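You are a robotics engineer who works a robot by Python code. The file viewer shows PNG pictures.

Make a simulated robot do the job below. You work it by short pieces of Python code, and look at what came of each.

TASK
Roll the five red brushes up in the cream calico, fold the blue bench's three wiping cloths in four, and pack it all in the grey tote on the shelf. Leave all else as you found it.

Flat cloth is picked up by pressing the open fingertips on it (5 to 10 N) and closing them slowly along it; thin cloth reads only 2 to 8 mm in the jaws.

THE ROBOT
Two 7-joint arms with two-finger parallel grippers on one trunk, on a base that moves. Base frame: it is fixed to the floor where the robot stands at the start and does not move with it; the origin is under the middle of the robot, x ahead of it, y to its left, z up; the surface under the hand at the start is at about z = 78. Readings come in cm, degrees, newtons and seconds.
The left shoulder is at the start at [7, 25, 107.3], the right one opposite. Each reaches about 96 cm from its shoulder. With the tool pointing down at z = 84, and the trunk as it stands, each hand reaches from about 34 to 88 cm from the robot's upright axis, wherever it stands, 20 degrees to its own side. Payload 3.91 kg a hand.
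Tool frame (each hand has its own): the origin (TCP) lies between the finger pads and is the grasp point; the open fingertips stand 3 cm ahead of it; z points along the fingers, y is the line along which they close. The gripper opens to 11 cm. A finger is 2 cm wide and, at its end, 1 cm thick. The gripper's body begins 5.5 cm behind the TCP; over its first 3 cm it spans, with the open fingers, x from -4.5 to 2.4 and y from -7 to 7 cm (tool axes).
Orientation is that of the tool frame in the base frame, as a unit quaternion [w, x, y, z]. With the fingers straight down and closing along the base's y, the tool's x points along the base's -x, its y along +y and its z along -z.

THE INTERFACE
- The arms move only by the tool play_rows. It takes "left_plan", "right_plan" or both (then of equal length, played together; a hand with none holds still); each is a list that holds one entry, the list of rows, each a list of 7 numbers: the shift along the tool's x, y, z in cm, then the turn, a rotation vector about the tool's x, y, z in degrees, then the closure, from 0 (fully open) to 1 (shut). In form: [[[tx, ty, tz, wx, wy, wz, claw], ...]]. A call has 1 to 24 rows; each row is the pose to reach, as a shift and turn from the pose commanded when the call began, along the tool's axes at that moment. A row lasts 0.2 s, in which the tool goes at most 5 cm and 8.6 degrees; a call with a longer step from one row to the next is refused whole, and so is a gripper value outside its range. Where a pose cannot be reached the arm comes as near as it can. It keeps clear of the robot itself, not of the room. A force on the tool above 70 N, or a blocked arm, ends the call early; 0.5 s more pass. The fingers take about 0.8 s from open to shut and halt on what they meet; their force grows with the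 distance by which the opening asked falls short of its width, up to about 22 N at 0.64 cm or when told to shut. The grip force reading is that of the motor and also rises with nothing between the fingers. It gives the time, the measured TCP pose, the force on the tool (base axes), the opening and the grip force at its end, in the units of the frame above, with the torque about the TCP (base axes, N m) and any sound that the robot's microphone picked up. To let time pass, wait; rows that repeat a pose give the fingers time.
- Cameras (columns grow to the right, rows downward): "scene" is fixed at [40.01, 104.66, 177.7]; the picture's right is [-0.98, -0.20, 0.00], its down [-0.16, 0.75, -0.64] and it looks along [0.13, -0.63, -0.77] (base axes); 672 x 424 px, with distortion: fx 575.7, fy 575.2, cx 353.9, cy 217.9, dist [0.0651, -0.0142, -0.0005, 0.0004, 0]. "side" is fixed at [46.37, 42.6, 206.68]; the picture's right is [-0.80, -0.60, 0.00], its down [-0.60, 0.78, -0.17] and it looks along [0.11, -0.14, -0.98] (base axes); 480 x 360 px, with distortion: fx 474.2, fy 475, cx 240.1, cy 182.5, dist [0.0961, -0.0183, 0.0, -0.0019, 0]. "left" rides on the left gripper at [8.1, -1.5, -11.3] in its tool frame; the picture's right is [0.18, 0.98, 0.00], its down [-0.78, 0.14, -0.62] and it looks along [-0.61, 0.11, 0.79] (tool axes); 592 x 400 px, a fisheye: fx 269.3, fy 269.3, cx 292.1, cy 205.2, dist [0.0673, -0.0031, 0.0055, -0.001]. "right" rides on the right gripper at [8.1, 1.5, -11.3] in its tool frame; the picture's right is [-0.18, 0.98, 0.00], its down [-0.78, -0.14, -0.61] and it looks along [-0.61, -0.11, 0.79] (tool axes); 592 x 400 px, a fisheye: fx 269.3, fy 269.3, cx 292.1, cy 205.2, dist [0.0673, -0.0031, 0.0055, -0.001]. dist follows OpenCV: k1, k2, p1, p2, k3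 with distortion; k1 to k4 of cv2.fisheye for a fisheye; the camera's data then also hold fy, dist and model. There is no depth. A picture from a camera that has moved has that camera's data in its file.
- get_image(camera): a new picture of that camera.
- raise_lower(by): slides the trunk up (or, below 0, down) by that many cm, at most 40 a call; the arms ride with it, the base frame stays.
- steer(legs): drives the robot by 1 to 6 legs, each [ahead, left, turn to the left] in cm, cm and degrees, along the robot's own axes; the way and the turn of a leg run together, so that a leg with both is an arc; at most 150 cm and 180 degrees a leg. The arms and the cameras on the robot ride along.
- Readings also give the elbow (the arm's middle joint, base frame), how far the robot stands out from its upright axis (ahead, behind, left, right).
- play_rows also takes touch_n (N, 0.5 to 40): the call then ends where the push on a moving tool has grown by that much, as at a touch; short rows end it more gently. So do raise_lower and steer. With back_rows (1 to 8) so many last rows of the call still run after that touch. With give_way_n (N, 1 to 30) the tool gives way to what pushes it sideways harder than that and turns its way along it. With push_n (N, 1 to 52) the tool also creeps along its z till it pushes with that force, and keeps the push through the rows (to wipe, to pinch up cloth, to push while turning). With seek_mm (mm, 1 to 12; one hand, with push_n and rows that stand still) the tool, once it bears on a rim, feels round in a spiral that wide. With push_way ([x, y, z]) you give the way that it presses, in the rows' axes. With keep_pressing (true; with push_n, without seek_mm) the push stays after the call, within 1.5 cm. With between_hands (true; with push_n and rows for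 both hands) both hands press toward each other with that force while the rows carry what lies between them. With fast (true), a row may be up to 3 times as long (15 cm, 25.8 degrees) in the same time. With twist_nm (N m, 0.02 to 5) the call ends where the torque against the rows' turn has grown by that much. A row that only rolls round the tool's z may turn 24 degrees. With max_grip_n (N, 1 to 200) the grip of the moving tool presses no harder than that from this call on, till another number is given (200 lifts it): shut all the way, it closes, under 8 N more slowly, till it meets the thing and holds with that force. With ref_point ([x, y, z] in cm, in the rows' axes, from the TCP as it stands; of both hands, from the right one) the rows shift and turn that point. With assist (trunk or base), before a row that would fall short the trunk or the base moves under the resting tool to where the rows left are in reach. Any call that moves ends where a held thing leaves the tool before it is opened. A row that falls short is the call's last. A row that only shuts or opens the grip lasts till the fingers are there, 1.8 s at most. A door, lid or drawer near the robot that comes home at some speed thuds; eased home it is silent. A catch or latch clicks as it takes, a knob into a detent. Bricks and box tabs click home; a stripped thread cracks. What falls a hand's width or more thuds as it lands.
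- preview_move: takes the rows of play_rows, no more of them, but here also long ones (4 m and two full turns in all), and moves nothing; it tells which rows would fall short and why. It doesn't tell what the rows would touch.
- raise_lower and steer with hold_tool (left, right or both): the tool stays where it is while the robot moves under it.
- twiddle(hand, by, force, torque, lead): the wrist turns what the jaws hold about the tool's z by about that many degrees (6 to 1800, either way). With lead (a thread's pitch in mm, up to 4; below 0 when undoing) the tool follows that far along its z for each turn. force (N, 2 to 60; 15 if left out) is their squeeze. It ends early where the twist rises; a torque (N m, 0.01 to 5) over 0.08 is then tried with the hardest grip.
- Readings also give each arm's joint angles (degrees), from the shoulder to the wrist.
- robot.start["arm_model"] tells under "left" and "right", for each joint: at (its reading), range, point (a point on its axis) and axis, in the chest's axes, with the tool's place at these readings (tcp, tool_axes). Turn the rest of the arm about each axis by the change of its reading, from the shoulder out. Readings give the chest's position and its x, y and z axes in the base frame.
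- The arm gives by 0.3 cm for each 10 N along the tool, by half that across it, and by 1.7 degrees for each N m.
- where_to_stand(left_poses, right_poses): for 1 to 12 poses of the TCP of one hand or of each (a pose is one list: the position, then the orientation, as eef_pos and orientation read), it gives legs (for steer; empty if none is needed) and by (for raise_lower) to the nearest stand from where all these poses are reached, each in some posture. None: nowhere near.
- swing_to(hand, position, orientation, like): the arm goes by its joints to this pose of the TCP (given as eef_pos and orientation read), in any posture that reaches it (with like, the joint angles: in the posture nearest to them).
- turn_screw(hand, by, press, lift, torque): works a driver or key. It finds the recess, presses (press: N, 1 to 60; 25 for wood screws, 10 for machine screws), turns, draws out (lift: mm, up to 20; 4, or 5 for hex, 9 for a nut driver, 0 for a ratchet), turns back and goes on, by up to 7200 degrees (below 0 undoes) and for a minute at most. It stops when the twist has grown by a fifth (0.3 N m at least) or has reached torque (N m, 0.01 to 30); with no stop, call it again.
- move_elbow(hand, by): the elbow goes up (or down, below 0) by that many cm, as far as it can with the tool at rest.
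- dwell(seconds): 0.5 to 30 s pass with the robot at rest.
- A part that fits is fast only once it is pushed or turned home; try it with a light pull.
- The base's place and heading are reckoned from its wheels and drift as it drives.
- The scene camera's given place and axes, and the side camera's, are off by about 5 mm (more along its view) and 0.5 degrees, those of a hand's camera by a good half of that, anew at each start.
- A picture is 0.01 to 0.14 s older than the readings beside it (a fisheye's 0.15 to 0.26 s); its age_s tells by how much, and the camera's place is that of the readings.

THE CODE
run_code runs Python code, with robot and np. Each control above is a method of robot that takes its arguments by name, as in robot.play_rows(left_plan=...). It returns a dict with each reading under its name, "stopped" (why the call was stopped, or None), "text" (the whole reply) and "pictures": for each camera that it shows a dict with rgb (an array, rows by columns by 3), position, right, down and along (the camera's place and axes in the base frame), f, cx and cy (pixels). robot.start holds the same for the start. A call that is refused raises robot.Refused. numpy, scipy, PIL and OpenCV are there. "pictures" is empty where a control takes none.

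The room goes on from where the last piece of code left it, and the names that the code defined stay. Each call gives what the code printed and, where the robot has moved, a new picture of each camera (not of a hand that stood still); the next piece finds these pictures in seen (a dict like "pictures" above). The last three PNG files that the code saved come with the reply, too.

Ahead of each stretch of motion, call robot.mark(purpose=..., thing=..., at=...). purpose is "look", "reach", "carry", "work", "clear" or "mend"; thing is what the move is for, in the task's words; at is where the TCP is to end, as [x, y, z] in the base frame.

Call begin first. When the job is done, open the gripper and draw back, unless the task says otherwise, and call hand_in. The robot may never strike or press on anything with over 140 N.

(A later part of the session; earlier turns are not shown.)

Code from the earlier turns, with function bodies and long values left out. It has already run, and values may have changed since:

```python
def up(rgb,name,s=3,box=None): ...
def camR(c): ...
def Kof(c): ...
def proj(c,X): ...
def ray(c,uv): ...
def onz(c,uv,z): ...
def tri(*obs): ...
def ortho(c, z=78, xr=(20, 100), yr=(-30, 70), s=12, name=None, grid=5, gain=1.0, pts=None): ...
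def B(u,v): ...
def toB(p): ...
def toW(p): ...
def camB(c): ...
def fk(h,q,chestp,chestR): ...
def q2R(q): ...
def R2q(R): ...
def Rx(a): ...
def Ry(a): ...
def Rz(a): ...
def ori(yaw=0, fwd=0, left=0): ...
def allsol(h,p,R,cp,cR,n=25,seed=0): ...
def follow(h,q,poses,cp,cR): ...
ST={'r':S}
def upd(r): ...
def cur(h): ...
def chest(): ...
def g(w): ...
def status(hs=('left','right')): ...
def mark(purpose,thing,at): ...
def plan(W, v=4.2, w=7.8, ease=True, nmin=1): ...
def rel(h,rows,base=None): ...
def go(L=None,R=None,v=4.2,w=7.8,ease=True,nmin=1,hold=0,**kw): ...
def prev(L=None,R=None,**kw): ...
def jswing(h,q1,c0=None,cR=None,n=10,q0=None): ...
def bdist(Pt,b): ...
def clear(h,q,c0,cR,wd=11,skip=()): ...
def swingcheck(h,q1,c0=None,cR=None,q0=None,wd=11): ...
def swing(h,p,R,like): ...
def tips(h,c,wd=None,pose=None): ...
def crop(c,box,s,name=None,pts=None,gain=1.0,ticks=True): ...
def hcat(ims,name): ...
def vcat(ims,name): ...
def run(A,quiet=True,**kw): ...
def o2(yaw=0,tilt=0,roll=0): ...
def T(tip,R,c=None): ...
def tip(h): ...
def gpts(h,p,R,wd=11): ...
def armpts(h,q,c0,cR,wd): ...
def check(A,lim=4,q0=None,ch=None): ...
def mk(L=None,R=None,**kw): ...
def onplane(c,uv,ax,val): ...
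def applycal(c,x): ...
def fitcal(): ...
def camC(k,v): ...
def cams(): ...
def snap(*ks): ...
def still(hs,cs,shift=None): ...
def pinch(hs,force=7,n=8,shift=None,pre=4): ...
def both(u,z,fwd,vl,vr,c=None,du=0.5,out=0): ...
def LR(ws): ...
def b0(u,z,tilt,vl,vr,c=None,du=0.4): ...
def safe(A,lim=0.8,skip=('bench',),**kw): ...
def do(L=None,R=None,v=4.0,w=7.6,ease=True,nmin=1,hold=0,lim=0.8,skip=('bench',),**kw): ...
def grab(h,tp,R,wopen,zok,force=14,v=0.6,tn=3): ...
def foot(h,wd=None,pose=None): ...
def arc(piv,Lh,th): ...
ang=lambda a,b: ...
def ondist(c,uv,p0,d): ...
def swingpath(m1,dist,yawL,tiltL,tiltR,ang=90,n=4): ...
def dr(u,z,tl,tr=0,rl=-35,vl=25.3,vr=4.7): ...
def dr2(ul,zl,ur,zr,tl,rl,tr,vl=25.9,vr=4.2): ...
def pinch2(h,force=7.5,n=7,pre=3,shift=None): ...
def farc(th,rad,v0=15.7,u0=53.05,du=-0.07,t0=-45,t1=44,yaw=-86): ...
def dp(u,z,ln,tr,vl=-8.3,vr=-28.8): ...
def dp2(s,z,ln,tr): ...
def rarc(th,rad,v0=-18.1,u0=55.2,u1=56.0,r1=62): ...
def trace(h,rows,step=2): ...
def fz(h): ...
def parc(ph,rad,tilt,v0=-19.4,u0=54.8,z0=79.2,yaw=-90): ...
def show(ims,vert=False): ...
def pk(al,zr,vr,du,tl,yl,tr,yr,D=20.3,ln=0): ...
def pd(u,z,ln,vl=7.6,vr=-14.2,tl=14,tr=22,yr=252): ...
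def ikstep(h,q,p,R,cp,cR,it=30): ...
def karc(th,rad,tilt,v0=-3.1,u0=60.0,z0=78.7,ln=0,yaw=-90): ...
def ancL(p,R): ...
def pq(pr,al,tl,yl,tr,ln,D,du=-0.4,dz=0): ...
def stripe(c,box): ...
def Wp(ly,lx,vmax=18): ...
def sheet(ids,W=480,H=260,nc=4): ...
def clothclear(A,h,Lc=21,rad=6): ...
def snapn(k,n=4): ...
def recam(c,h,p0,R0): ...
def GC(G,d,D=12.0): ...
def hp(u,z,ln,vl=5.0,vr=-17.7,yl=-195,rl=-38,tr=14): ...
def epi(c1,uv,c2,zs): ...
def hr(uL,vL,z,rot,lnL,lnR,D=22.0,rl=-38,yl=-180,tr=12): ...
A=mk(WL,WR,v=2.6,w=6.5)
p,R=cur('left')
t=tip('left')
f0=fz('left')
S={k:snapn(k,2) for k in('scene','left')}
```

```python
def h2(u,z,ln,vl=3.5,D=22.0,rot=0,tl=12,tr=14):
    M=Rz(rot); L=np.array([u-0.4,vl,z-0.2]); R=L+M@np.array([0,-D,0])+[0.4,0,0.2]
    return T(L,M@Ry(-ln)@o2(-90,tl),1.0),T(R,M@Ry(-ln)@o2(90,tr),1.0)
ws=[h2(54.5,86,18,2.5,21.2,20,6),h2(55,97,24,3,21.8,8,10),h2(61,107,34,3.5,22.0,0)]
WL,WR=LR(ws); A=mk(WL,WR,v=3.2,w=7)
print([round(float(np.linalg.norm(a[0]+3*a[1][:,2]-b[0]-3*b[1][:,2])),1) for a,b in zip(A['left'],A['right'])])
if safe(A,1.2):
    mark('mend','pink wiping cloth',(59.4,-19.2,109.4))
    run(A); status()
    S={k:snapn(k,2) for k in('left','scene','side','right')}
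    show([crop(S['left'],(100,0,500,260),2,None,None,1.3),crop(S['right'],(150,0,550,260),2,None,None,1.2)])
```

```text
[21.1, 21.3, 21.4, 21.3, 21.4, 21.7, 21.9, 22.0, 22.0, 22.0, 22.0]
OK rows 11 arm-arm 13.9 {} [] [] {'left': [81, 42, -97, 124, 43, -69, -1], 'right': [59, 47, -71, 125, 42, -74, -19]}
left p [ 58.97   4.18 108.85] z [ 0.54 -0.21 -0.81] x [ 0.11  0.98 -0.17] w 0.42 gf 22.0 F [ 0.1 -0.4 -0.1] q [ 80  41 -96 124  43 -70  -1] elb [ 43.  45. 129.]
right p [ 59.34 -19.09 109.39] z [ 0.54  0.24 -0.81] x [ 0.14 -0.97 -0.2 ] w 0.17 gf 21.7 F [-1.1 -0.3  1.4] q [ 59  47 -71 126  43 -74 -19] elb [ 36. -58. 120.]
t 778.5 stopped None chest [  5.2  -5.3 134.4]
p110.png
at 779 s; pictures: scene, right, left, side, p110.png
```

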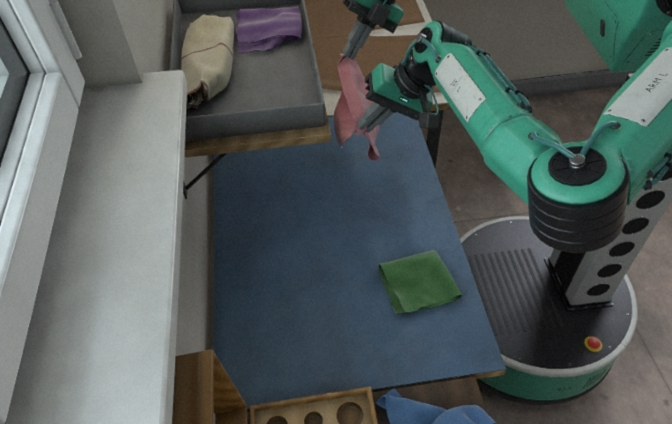

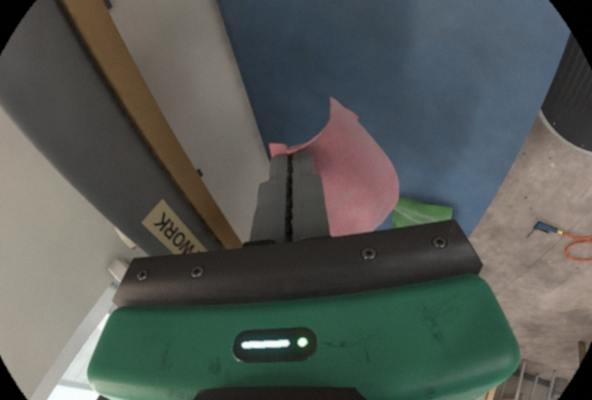

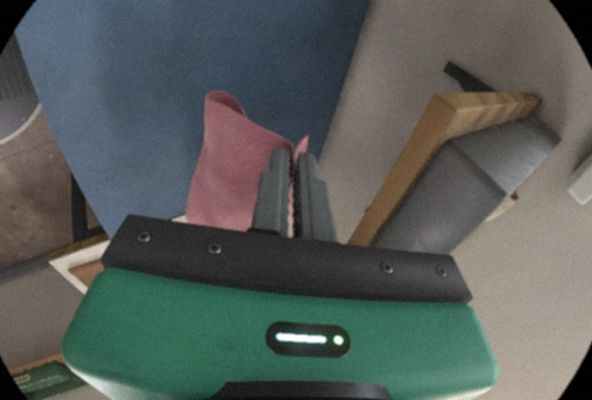

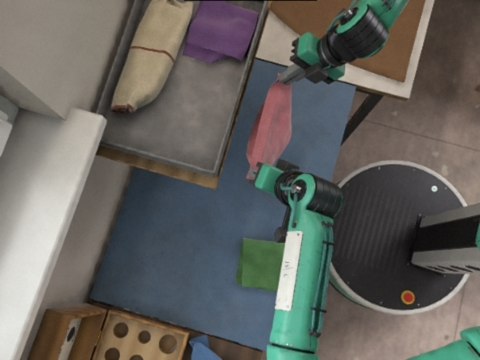

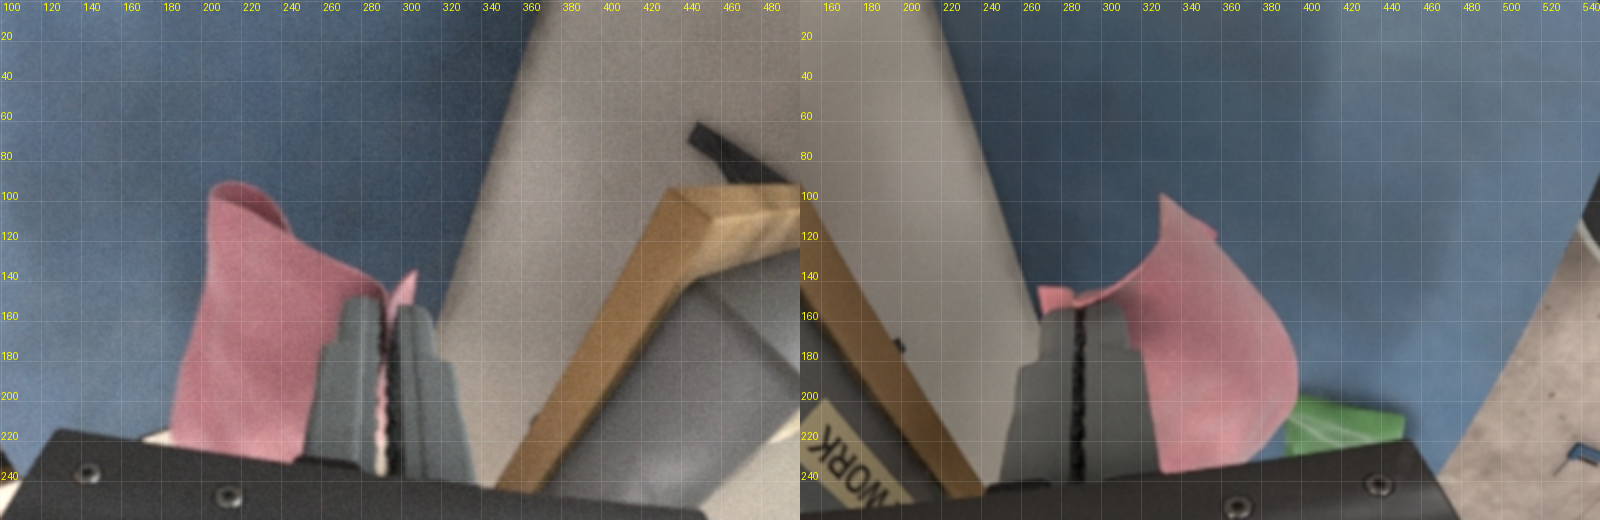

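```python
S={k:snapn(k,8) for k in('left','scene','side','right')}
show([crop(S['scene'],(325,50,395,170),8.5,None,None,1.4),crop(S['side'],(235,72,305,190),8.5,None,None,1.3),crop(S['left'],(175,80,330,240),5,None,None,1.4)])
```

```text
p111.png
at 779 s; pictures: p111.png
```

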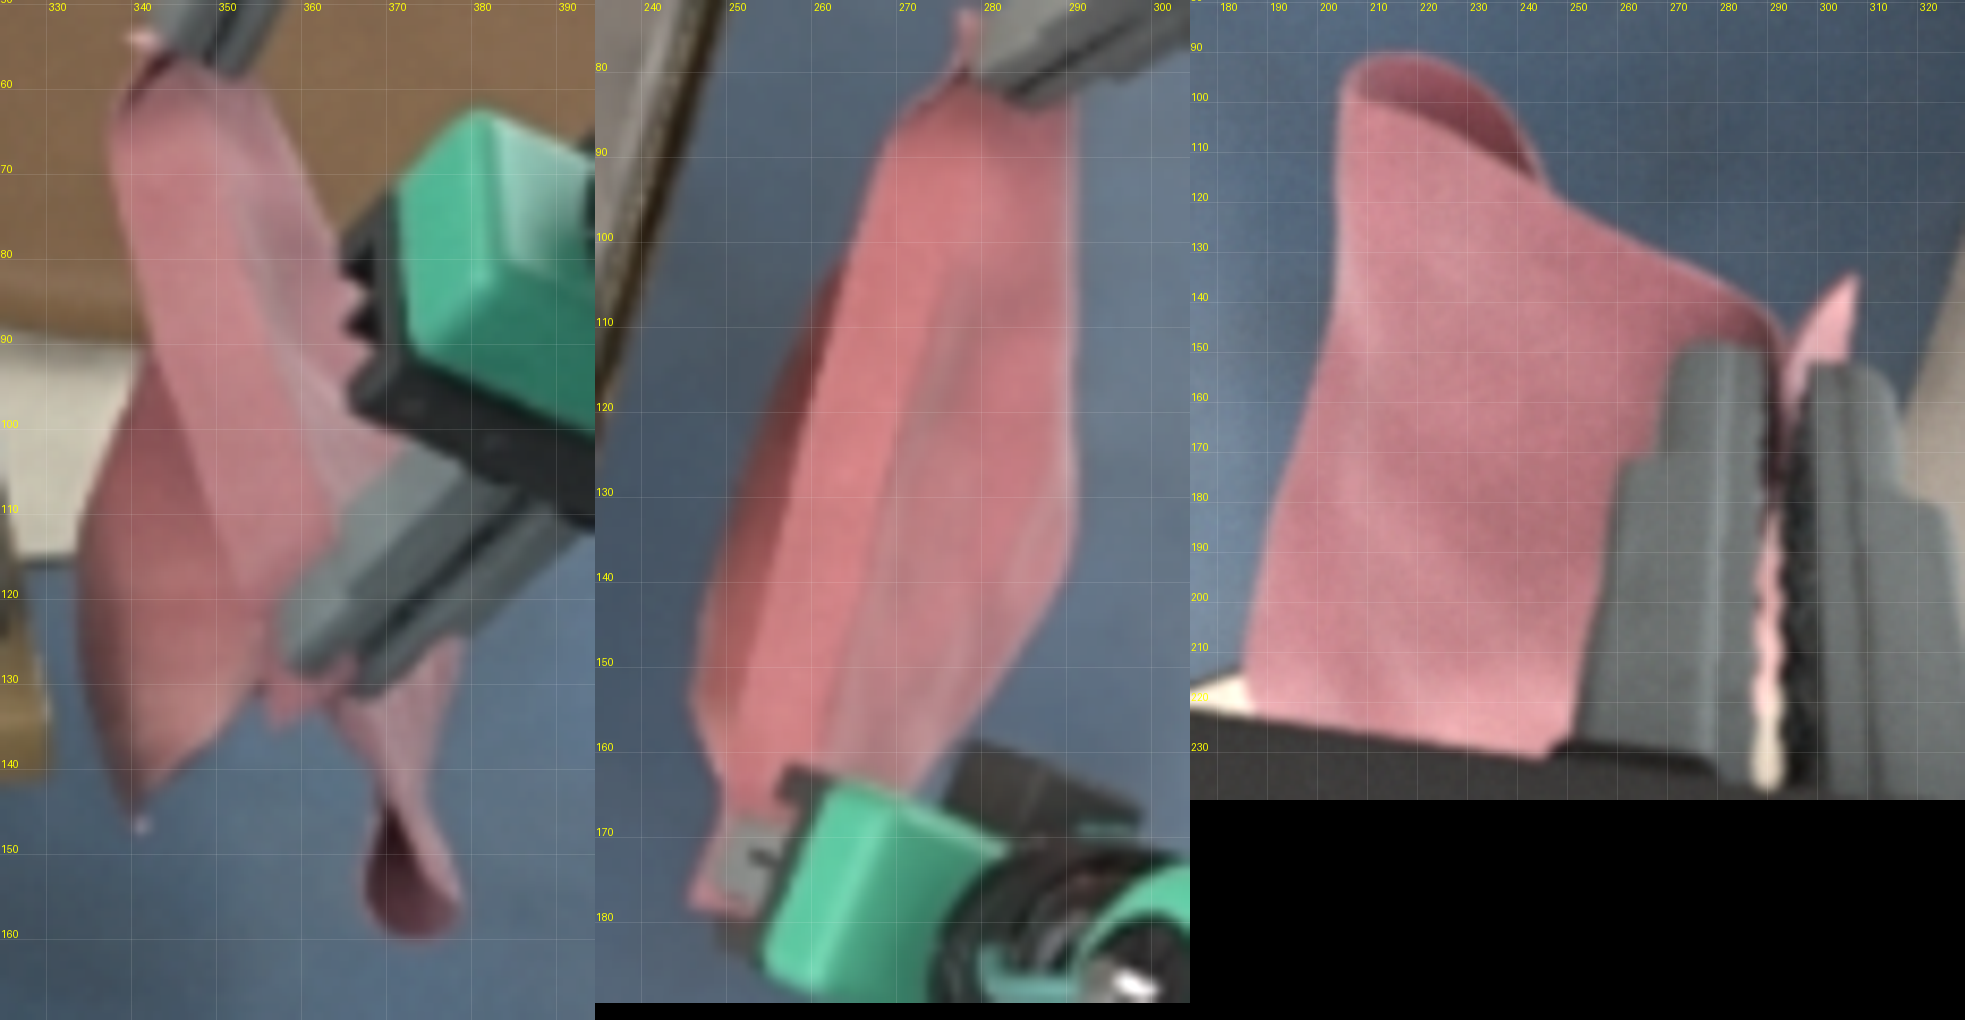

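```python
ws=[h2(65,101,42,3.0,22.0),h2(60,95.5,34,2.0,22.0),h2(50,88,16,0.5,22.0),h2(43,82,0,0,22.0)]
WL,WR=LR(ws); A=mk(WL,WR,v=2.6,w=6.5)
if safe(A,1.2):
    mark('mend','pink wiping cloth',(43,-22.7,85))
    run(A); status()
    S={k:snapn(k,3) for k in('left','scene','side','right')}
    show([crop(S['left'],(200,60,560,260),2.4,None,None,1.3),crop(S['right'],(40,60,400,260),2.4,None,None,1.2)])
    show([ortho(S['side'],78.8,(38,70),(-28,8),24,None,2,1.2),crop(S['scene'],(330,120,460,230),6.5,None,None,1.3)])
```

```text
OK rows 15 arm-arm 17.6 {('right', 'shelf'): (2.7, 2, 3)} [] [] {'left': [58, 33, -106, 112, 50, -60, 0], 'right': [40, 50, -83, 116, 52, -63, -23]}
left p [42.65  0.55 84.69] z [ 0.01 -0.21 -0.98] x [-0.    0.98 -0.21] w 0.4 gf 22.0 F [ 0.1 -0.5 -0.1] q [  58   32 -106  113   50  -61    1] elb [ 41.  39. 116.]
right p [ 43.   -22.63  84.88] z [ 0.    0.24 -0.97] x [-0.01 -0.97 -0.24] w 0.17 gf 21.6 F [ 0.1 -0.9  0.7] q [ 39  50 -83 116  51 -63 -22] elb [ 29. -60. 114.]
t 782.8 stopped None chest [  5.1  -5.3 134.5]
p112.png
p113.png
at 783 s; pictures: scene, right, left, side, p112.png, p113.png
```

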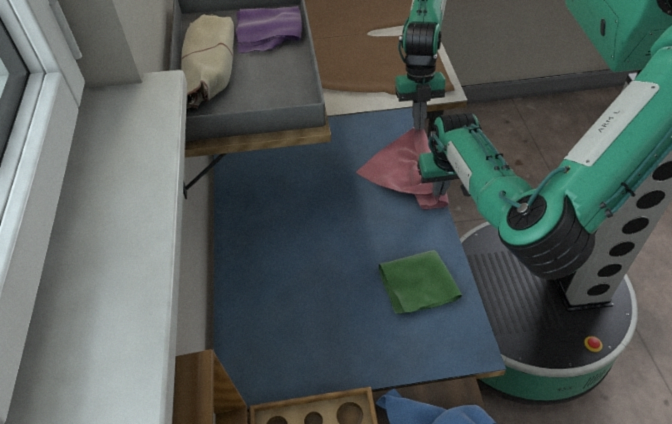

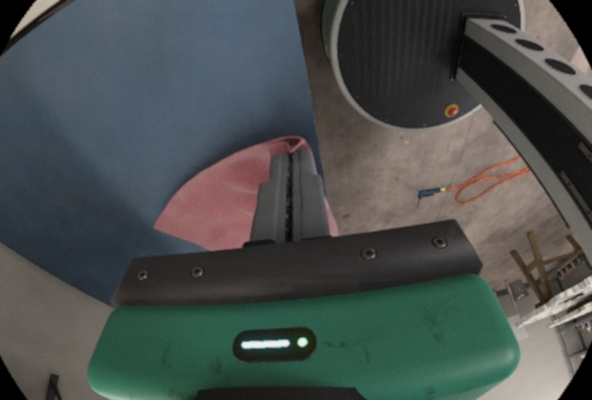

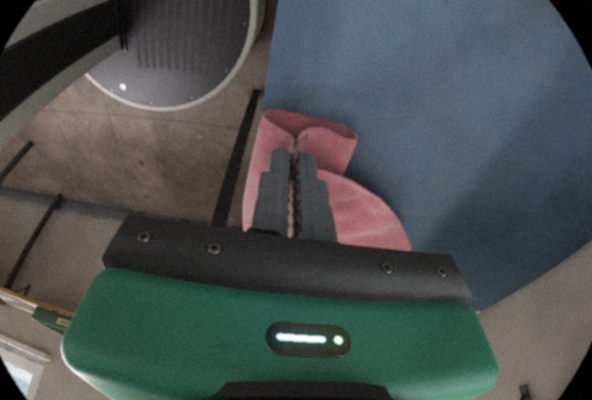

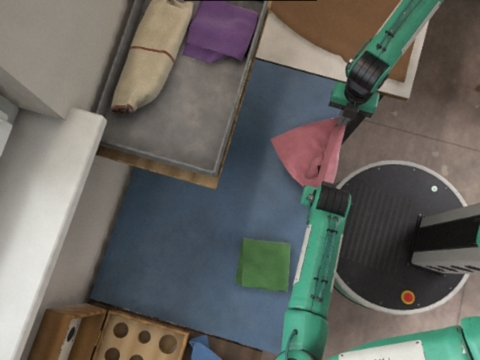

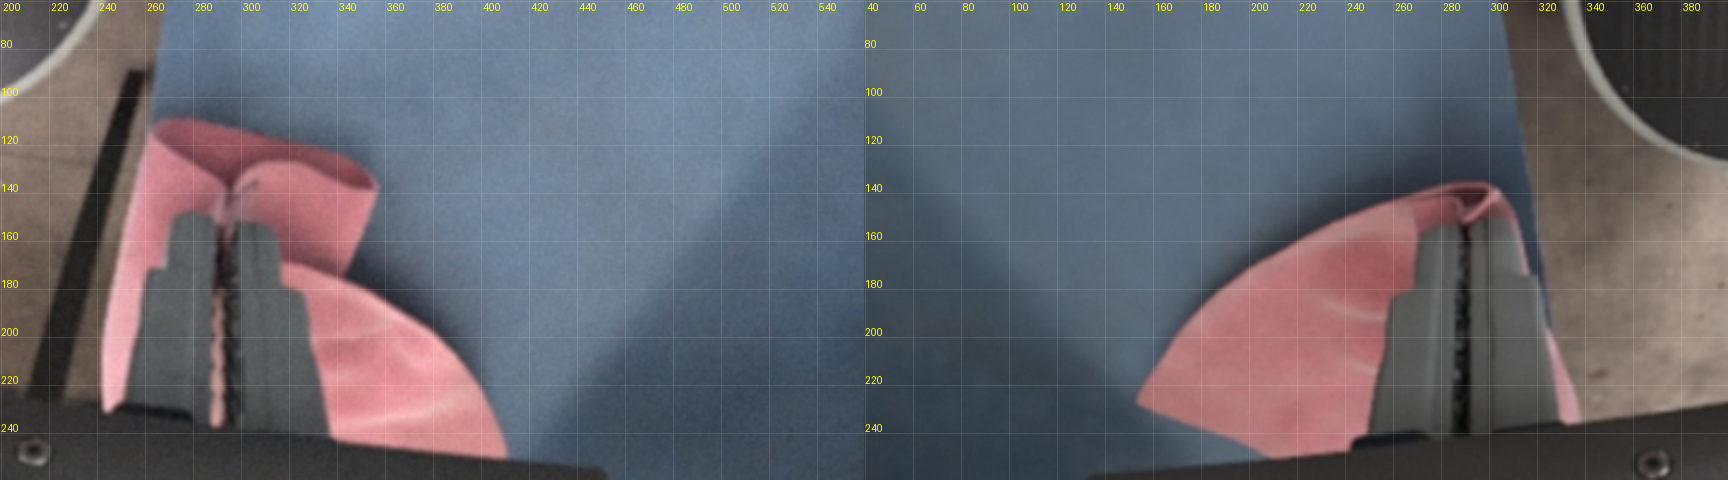

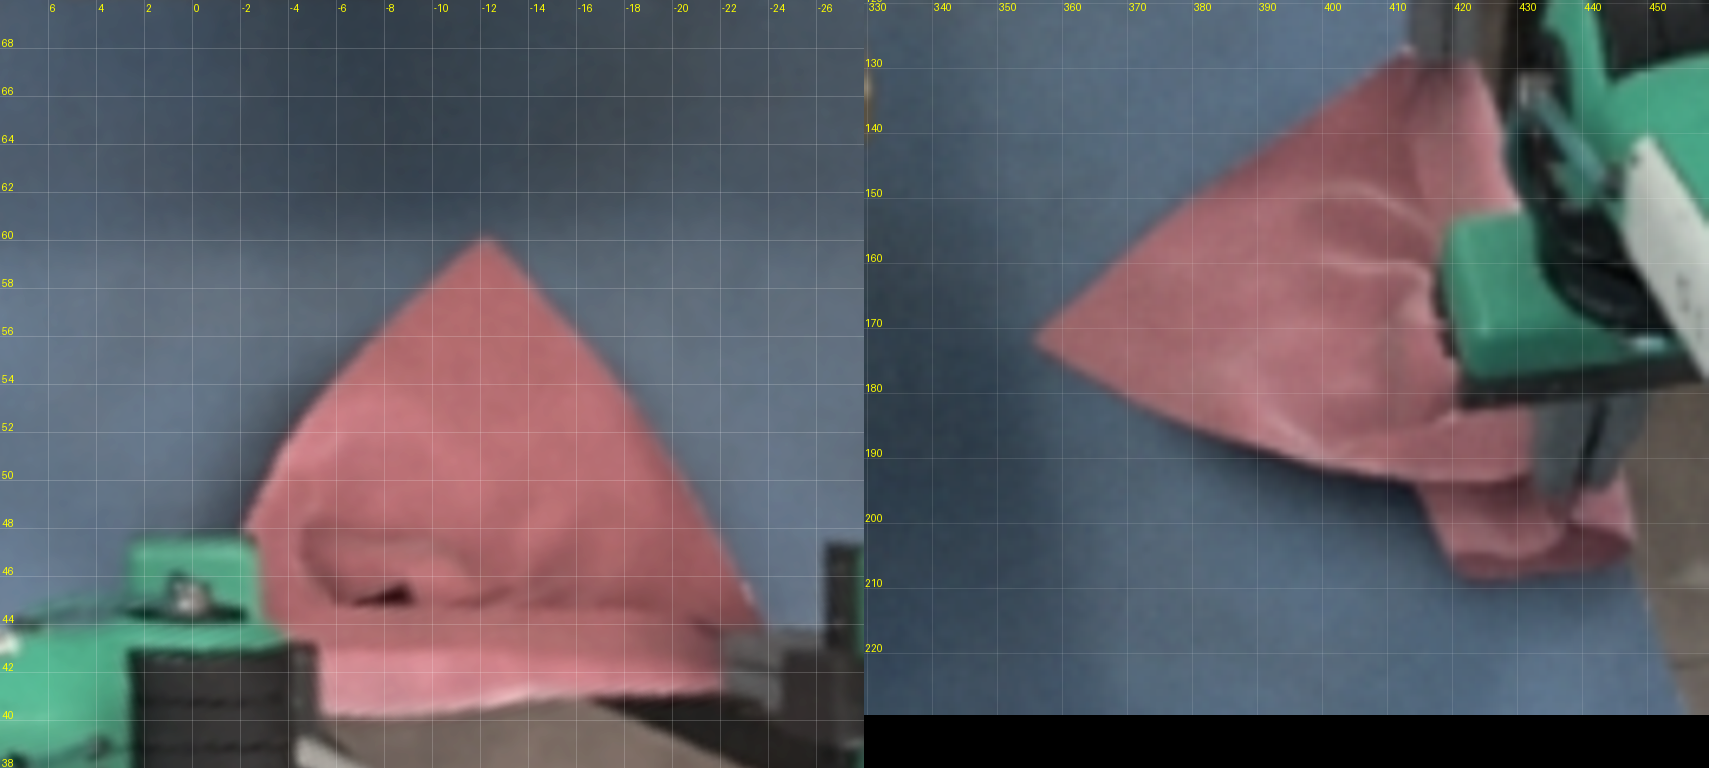

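```python
mark('mend','corner of the pink wiping cloth',(57.6,-12.3,83.3))
p,R=cur('right')
run({'right':[(p+[0.3,0.3,-0.5],R,g(1.0)),(p+[0.4,0.3,-0.3],R,g(2.2))]})
do(R=[T((44.5,-21.5,85),o2(96,12),g(2.8)),T((54,-14.5,84),o2(122,4),g(3.1)),T((57.6,-12.3,80.3),o2(130,0),g(3.1))],v=3.0,w=7.6,lim=1.0); status()
S={k:snapn(k,2) for k in('scene','side','right')}
show([crop(S['right'],(150,40,520,260),2.3,None,None,1.2),ortho(S['right'],78.4,(46,66),(-22,-2),32,None,1,1.2)])
```

```text
OK rows 9 arm-arm 10.4 {} [] [] {'right': [55, 23, -91, 86, 58, -75, -62]}
left p [42.68  0.59 84.69] z [ 0.   -0.21 -0.98] x [-0.    0.98 -0.21] w 0.4 gf 21.6 F [-0.3 -0.2 -0.1] q [  58   32 -106  113   50  -61    1] elb [ 41.  40. 116.]
right p [ 57.61 -12.23  83.38] z [ 0.  0. -1.] x [ 0.65 -0.76  0.  ] w 3.15 gf 0.1 F [-0.  -0.4  0. ] q [ 55  24 -91  87  58 -75 -62] elb [ 42. -45. 113.]
t 786.3 stopped None chest [  5.2  -5.2 134.5]
p114.png
at 786 s; pictures: scene, right, side, p114.png
```

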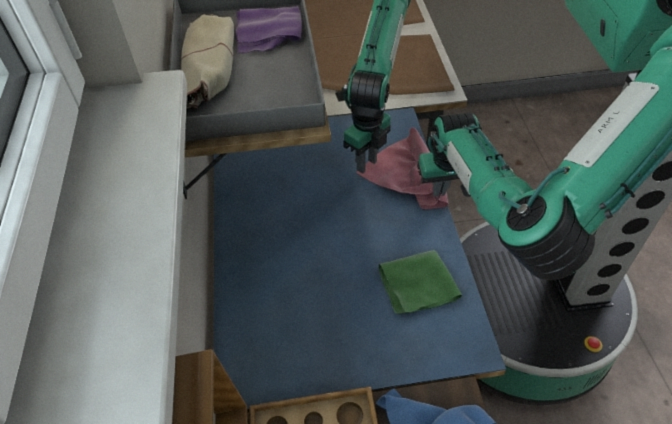

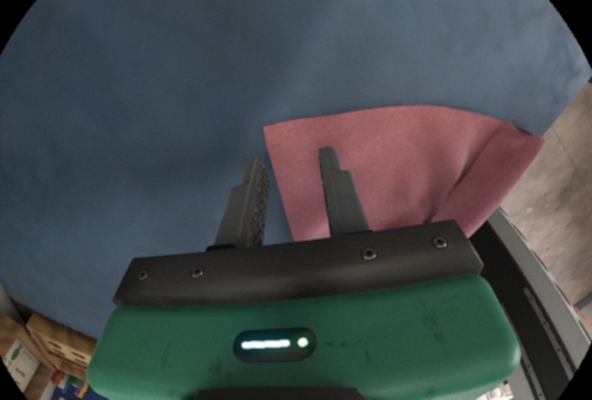

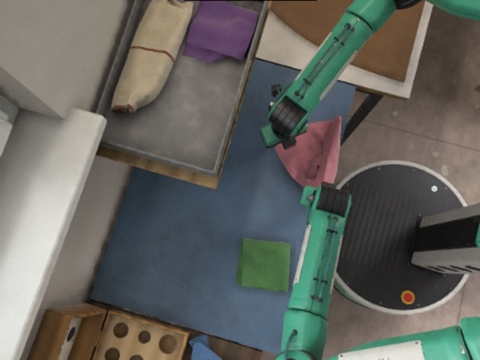

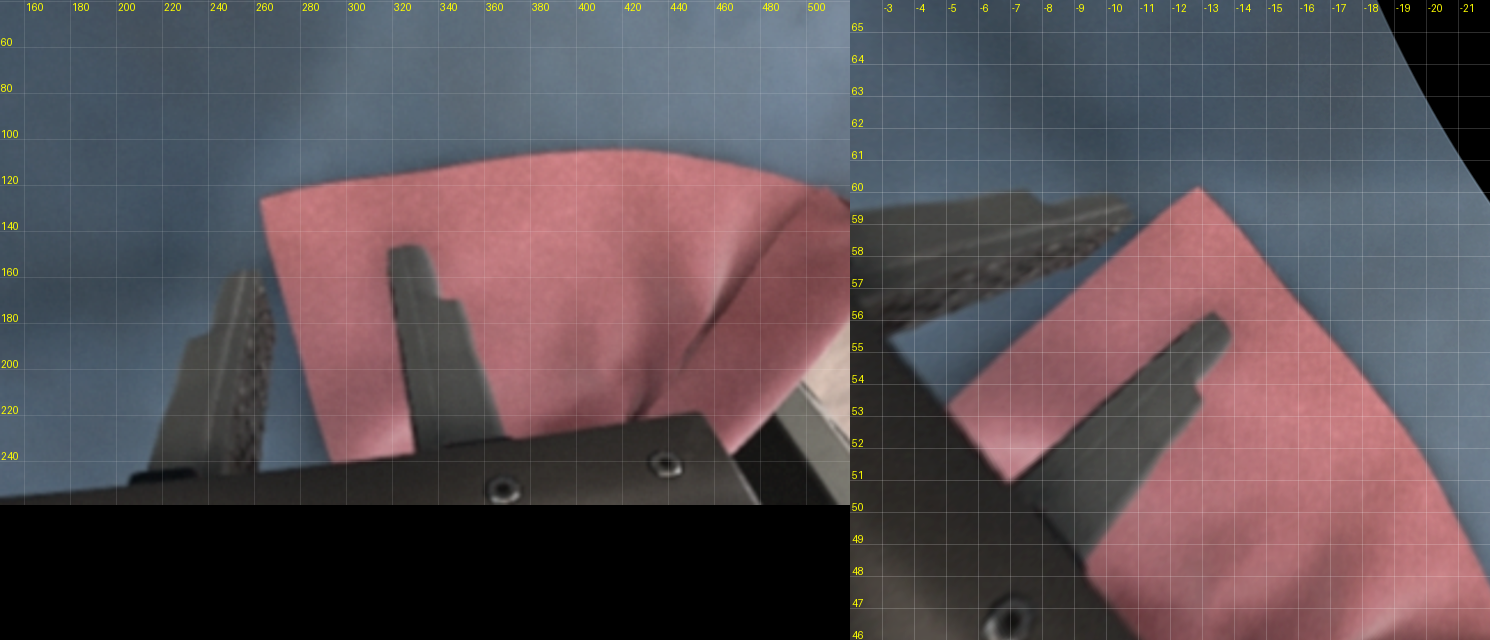

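```python
mark('mend','corner of the pink wiping cloth',(57.55,-12.85,81.2))
do(R=[T((57.55,-12.85,78.6),o2(131,0),g(3.1))],v=1.2,lim=1.0)
f0=fz('right')
pinch2('right',6.5+f0,5,pre=4); status(['right'])
if ST['r']['right_gripper_width']>0.05:
    mark('mend','pink wiping cloth',(60,-23,86.5))
    do(R=[T((58,-14.5,82),o2(128,2),1.0),T((58.3,-16,83),o2(126,3),1.0)],v=2.2,lim=1.0)
    r=do(R=[T((60,-23,83.5),o2(122,6),1.0)],v=0.8,lim=1.0,touch_n=5); status()
    print(np.linalg.norm(tip('left')-tip('right')))
S={k:snapn(k,3) for k in('left','scene','side','right')}
show([crop(S['left'],(200,80,440,260),3.2,None,None,1.3),ortho(S['side'],79.5,(38,68),(-28,8),22,None,2,1.2)])
```

```text
OK rows 3 arm-arm 10.5 {} [] [] {'right': [54, 23, -91, 85, 58, -73, -64]}
right p [ 57.61 -12.82  81.22] z [ 0. -0. -1.] x [ 0.66 -0.75  0.  ] w 0.55 gf 2.5 F [-0.3 -0.1  7. ] q [ 54  23 -91  85  57 -73 -64] elb [ 42. -44. 113.]
t 795.2 stopped None chest [  5.1  -5.2 134.5]
OK rows 4 arm-arm 11.1 {} [] [] {'right': [56, 29, -88, 90, 63, -75, -63]}
OK rows 11 arm-arm 15.3 {('right', 'shelf'): (1.3, 10, 30)} [] [] {'right': [56, 37, -84, 89, 68, -73, -69]}
  >> stopped in row 6 (right hand): the force on the tool changed by as much as was asked; the commanded pose now lies on the row's line, as far along as the tool got
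left p [42.83  0.4  84.8 ] z [ 0.01 -0.22 -0.98] x [-0.    0.98 -0.22] w 0.38 gf 22.5 F [ 1.9 -2.4  0.6] q [  58   32 -106  113   49  -60    1] elb [ 41.  39. 116.]
right p [ 58.86 -18.71  85.98] z [-0.05  0.07 -1.  ] x [ 0.57 -0.82 -0.08] w 0.17 gf 22.1 F [-1.8  1.6  0.6] q [ 55  32 -86  91  65 -74 -65] elb [ 40. -50. 115.]
t 798.5 stopped stopped in row 6 (right hand): the force on the tool changed by as much as was asked; the commanded pose now lies on the row's line, as far along as the tool got chest [  5.2  -5.2 134.5]
24.209960127866093
p115.png
at 799 s; pictures: scene, right, side, p115.png
```

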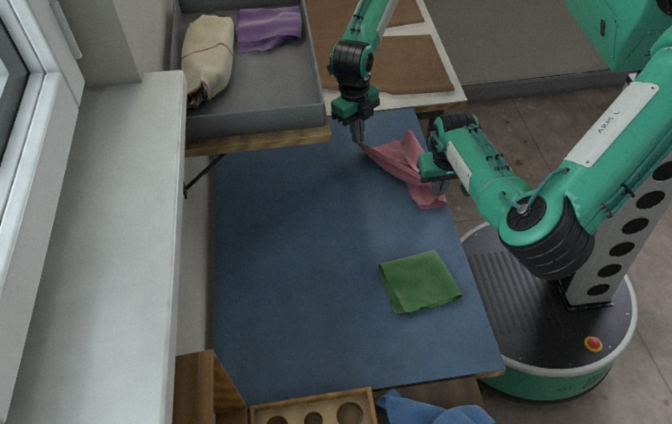

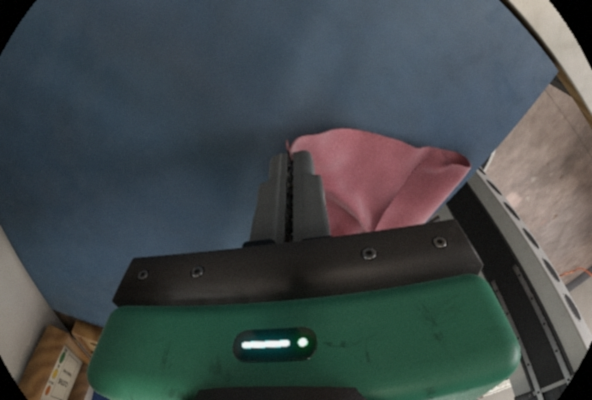

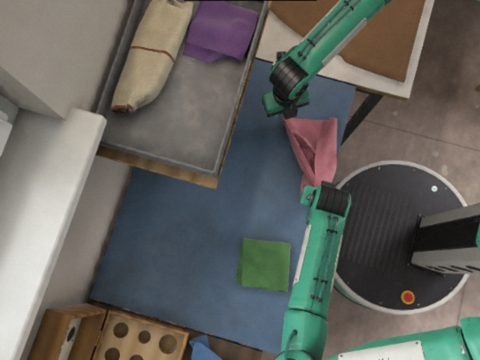

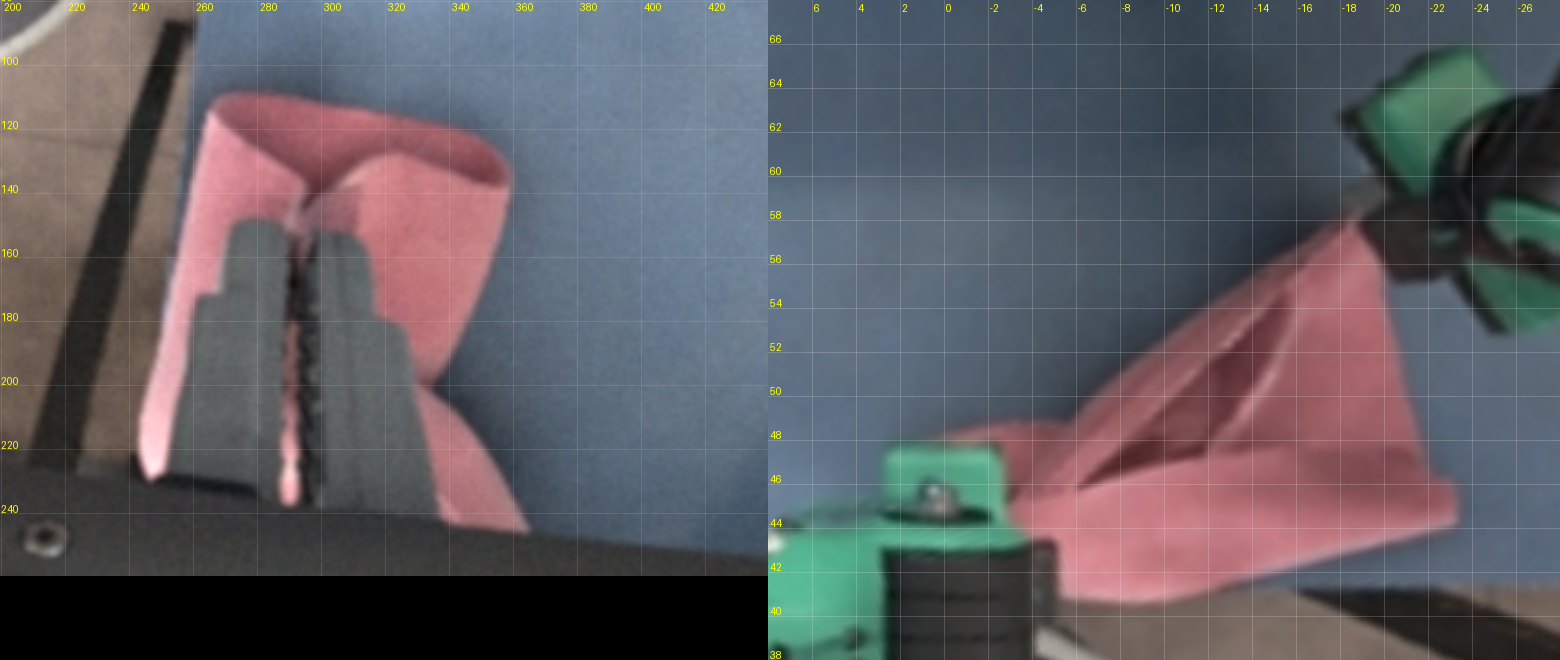

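```python
S={k:snapn(k,12) for k in('left','scene')}
show([crop(S['left'],(265,115,335,185),13,None,None,1.3),crop(S['scene'],(405,175,455,215),18,None,None,1.3)])
```

```text
p116.png
at 799 s; pictures: p116.png
```

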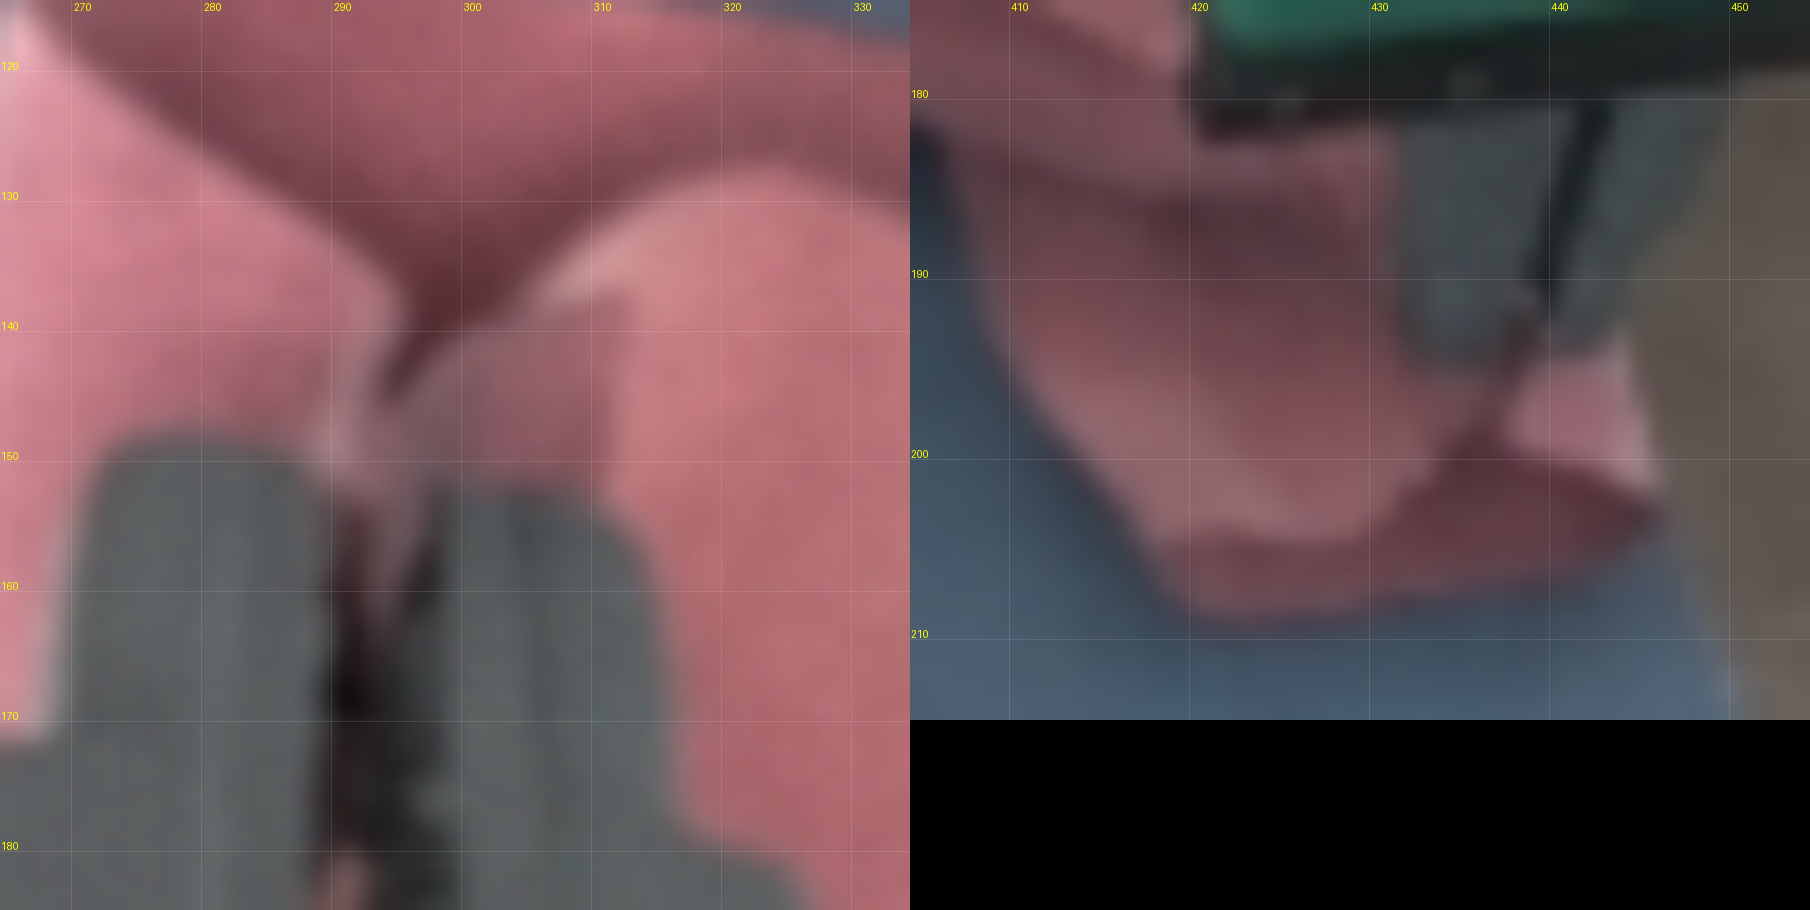

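```python
WL=[T((48,0.7,86),Ry(-5)@o2(-80,12),1.0),T((55,2.3,84.5),Ry(-8)@o2(-78,14),1.0),T((60.3,3,81.3),Ry(-8)@o2(-78,22),1.0)]
WR=[T((60,-19,85),Ry(-14)@o2(116,8),1.0),T((63,-19.5,84),Ry(-22)@o2(110,10),1.0),T((66,-19.4,82),Ry(-24)@o2(104,12),1.0)]
A=mk(WL,WR,v=2.2,w=6.5)
print([round(float(np.linalg.norm(a[0]+3*a[1][:,2]-b[0]-3*b[1][:,2])),1) for a,b in zip(A['left'],A['right'])])
if safe(A,1.2):
    mark('mend','pink wiping cloth',(60,4,84))
    run(A); status()
    S={k:snapn(k,3) for k in('left','scene','side','right')}
    show([crop(S['left'],(100,60,400,260),2.8,None,None,1.3),crop(S['right'],(220,40,560,260),2.4,None,None,1.2)])
    show([ortho(S['side'],78.8,(38,70),(-28,8),24,None,2,1.2),crop(S['scene'],(320,120,450,230),6.5,None,None,1.3)])
```

```text
[23.9, 23.5, 23.2, 23.0, 23.0, 23.1, 23.2, 23.2, 23.1, 23.1, 23.1]
OK rows 11 arm-arm 16.4 {} [] [] {'left': [59, 35, -99, 94, 57, -41, -11], 'right': [49, 36, -81, 91, 43, -54, -45]}
left p [59.62  4.15 83.96] z [ 0.21 -0.36 -0.91] x [-0.14  0.91 -0.39] w 0.38 gf 21.7 F [ 0.1 -0.4  0.3] q [ 59  36 -98  94  56 -43 -10] elb [ 40.  41. 117.]
right p [ 65.04 -20.09  84.8 ] z [ 0.36  0.2  -0.91] x [ 0.29 -0.95 -0.09] w 0.17 gf 21.6 F [-0.3 -0.6  1.3] q [ 48  36 -80  91  43 -55 -44] elb [ 37. -52. 113.]
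t 801.2 stopped None chest [  5.2  -5.3 134.5]
p117.png
p118.png
at 801 s; pictures: scene, right, left, side, p117.png, p118.png
```

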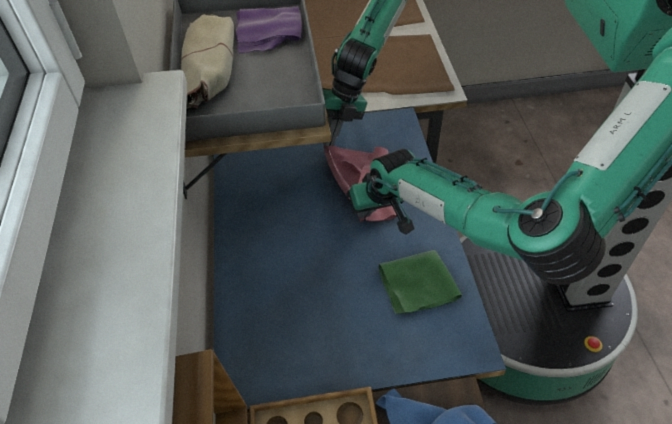

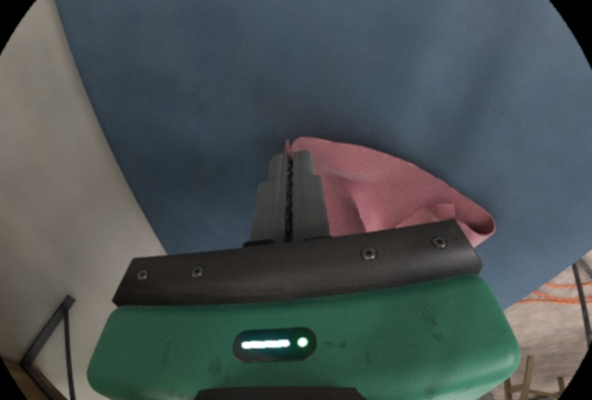

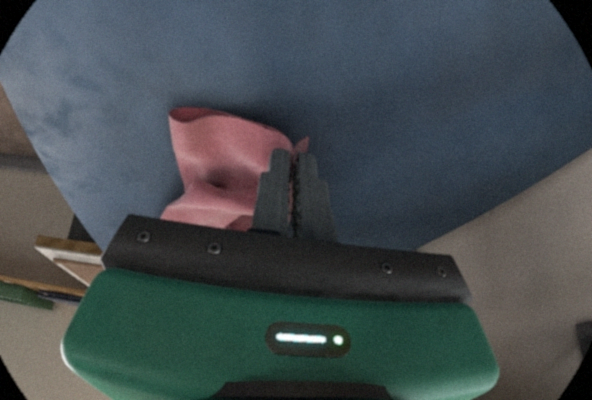

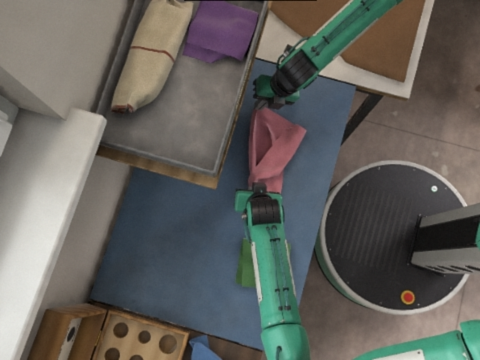

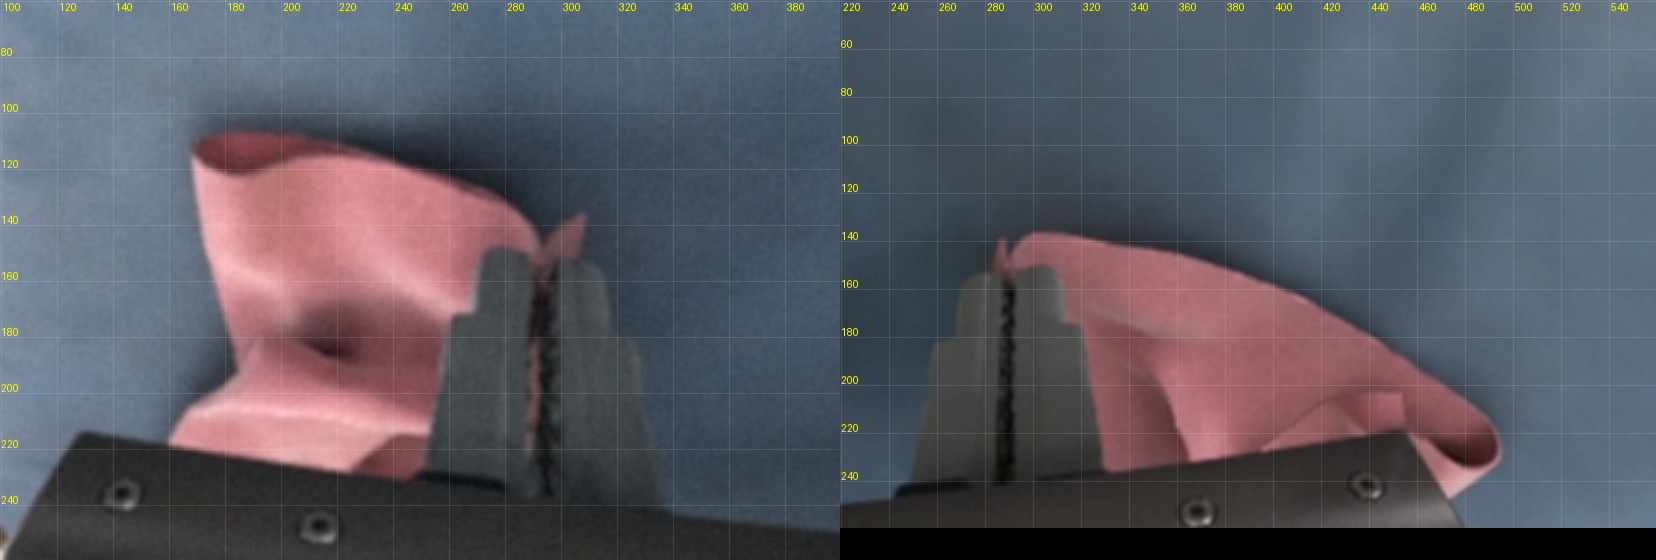

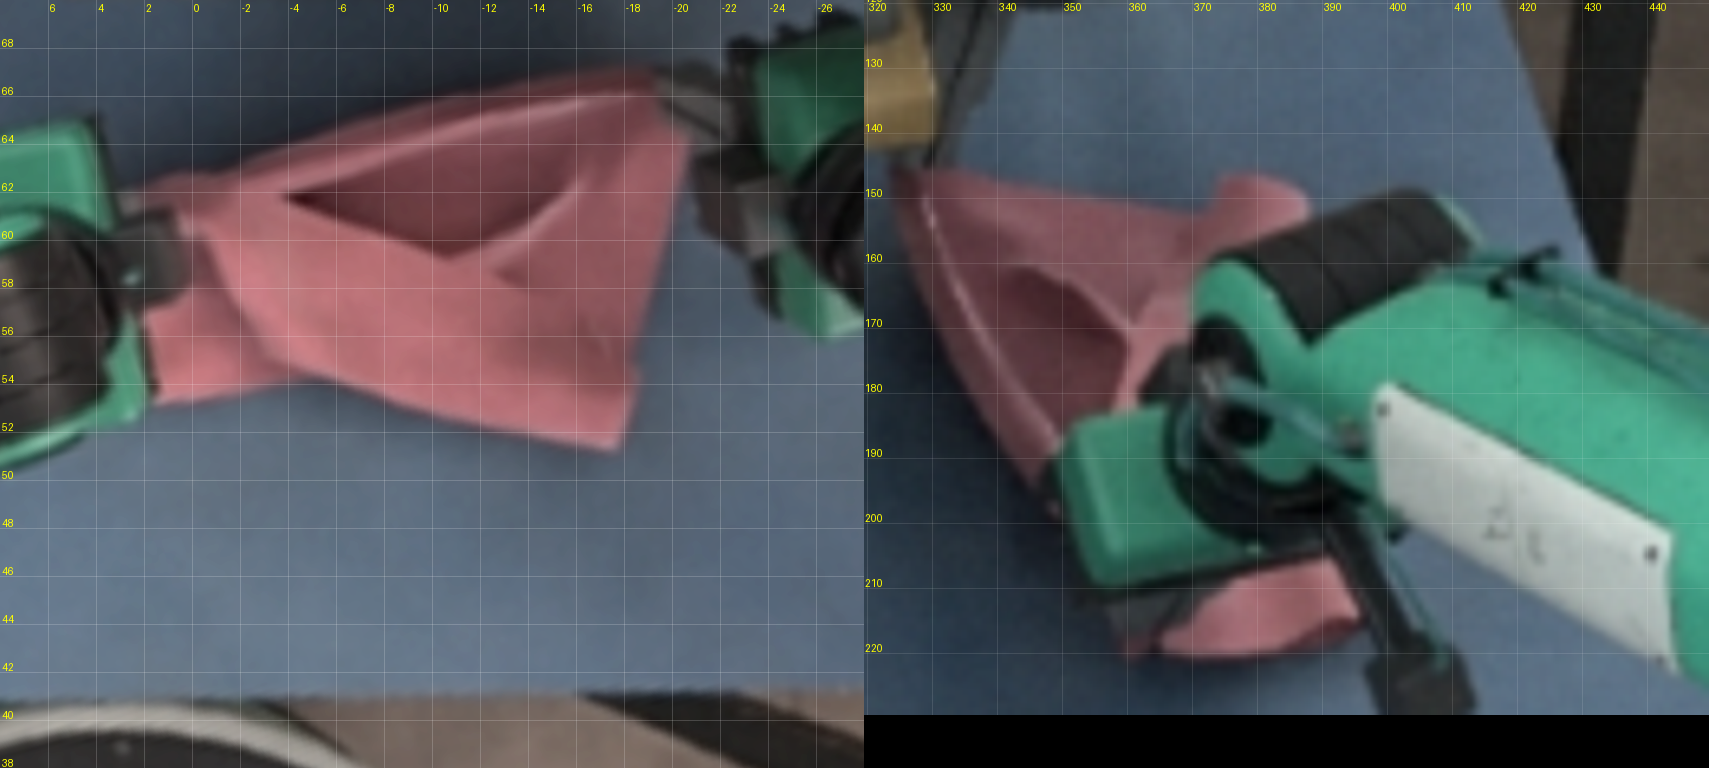

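```python
print(tri((S['scene'],(395,215.5)),(S['left'],(168,112))))
for uv in [(168,112),(185,107),(185,122),(176,150),(185,190)]: print(uv,[onz(S['left'],uv,z).round(1) for z in(78.2,78.8,79.5)])
print(onz(S['scene'],(395,215.5),78.8).round(1),onz(S['scene'],(389,206),79).round(1),onz(S['side'],proj(S['side'],[53.2,1.5,78.8]),78.8))
print(tip('left'))
show([ortho(S['left'],78.8,(48,66),(-8,10),36,None,1,1.3),ortho(S['scene'],78.8,(48,66),(-8,10),36,None,1,1.3)])
```

```text
(array([51.96, -0.9 , 74.34]), [0.46, 0.46])
(168, 112) [array([52.2,  2.8, 78.2]), array([52.3,  3.3, 78.8]), array([52.5,  4. , 79.5])]
(185, 107) [array([53.3,  3.4, 78.2]), array([53.3,  4. , 78.8]), array([53.4,  4.6, 79.5])]
(185, 122) [array([53.4,  2.1, 78.2]), array([53.4,  2.7, 78.8]), array([53.5,  3.5, 79.5])]
(176, 150) [array([52.9, -0.9, 78.2]), array([53. , -0.2, 78.8]), array([53.1,  0.7, 79.5])]
(185, 190) [array([53.8, -6.5, 78.2]), array([53.8, -5.5, 78.8]), array([53.9, -4.3, 79.5])]
[53.3  2.9 78.8] [54.2  0.1 79. ] [53.2  1.5 78.8]
[60.25  3.07 81.23]
p119.png
at 801 s; pictures: p119.png
```

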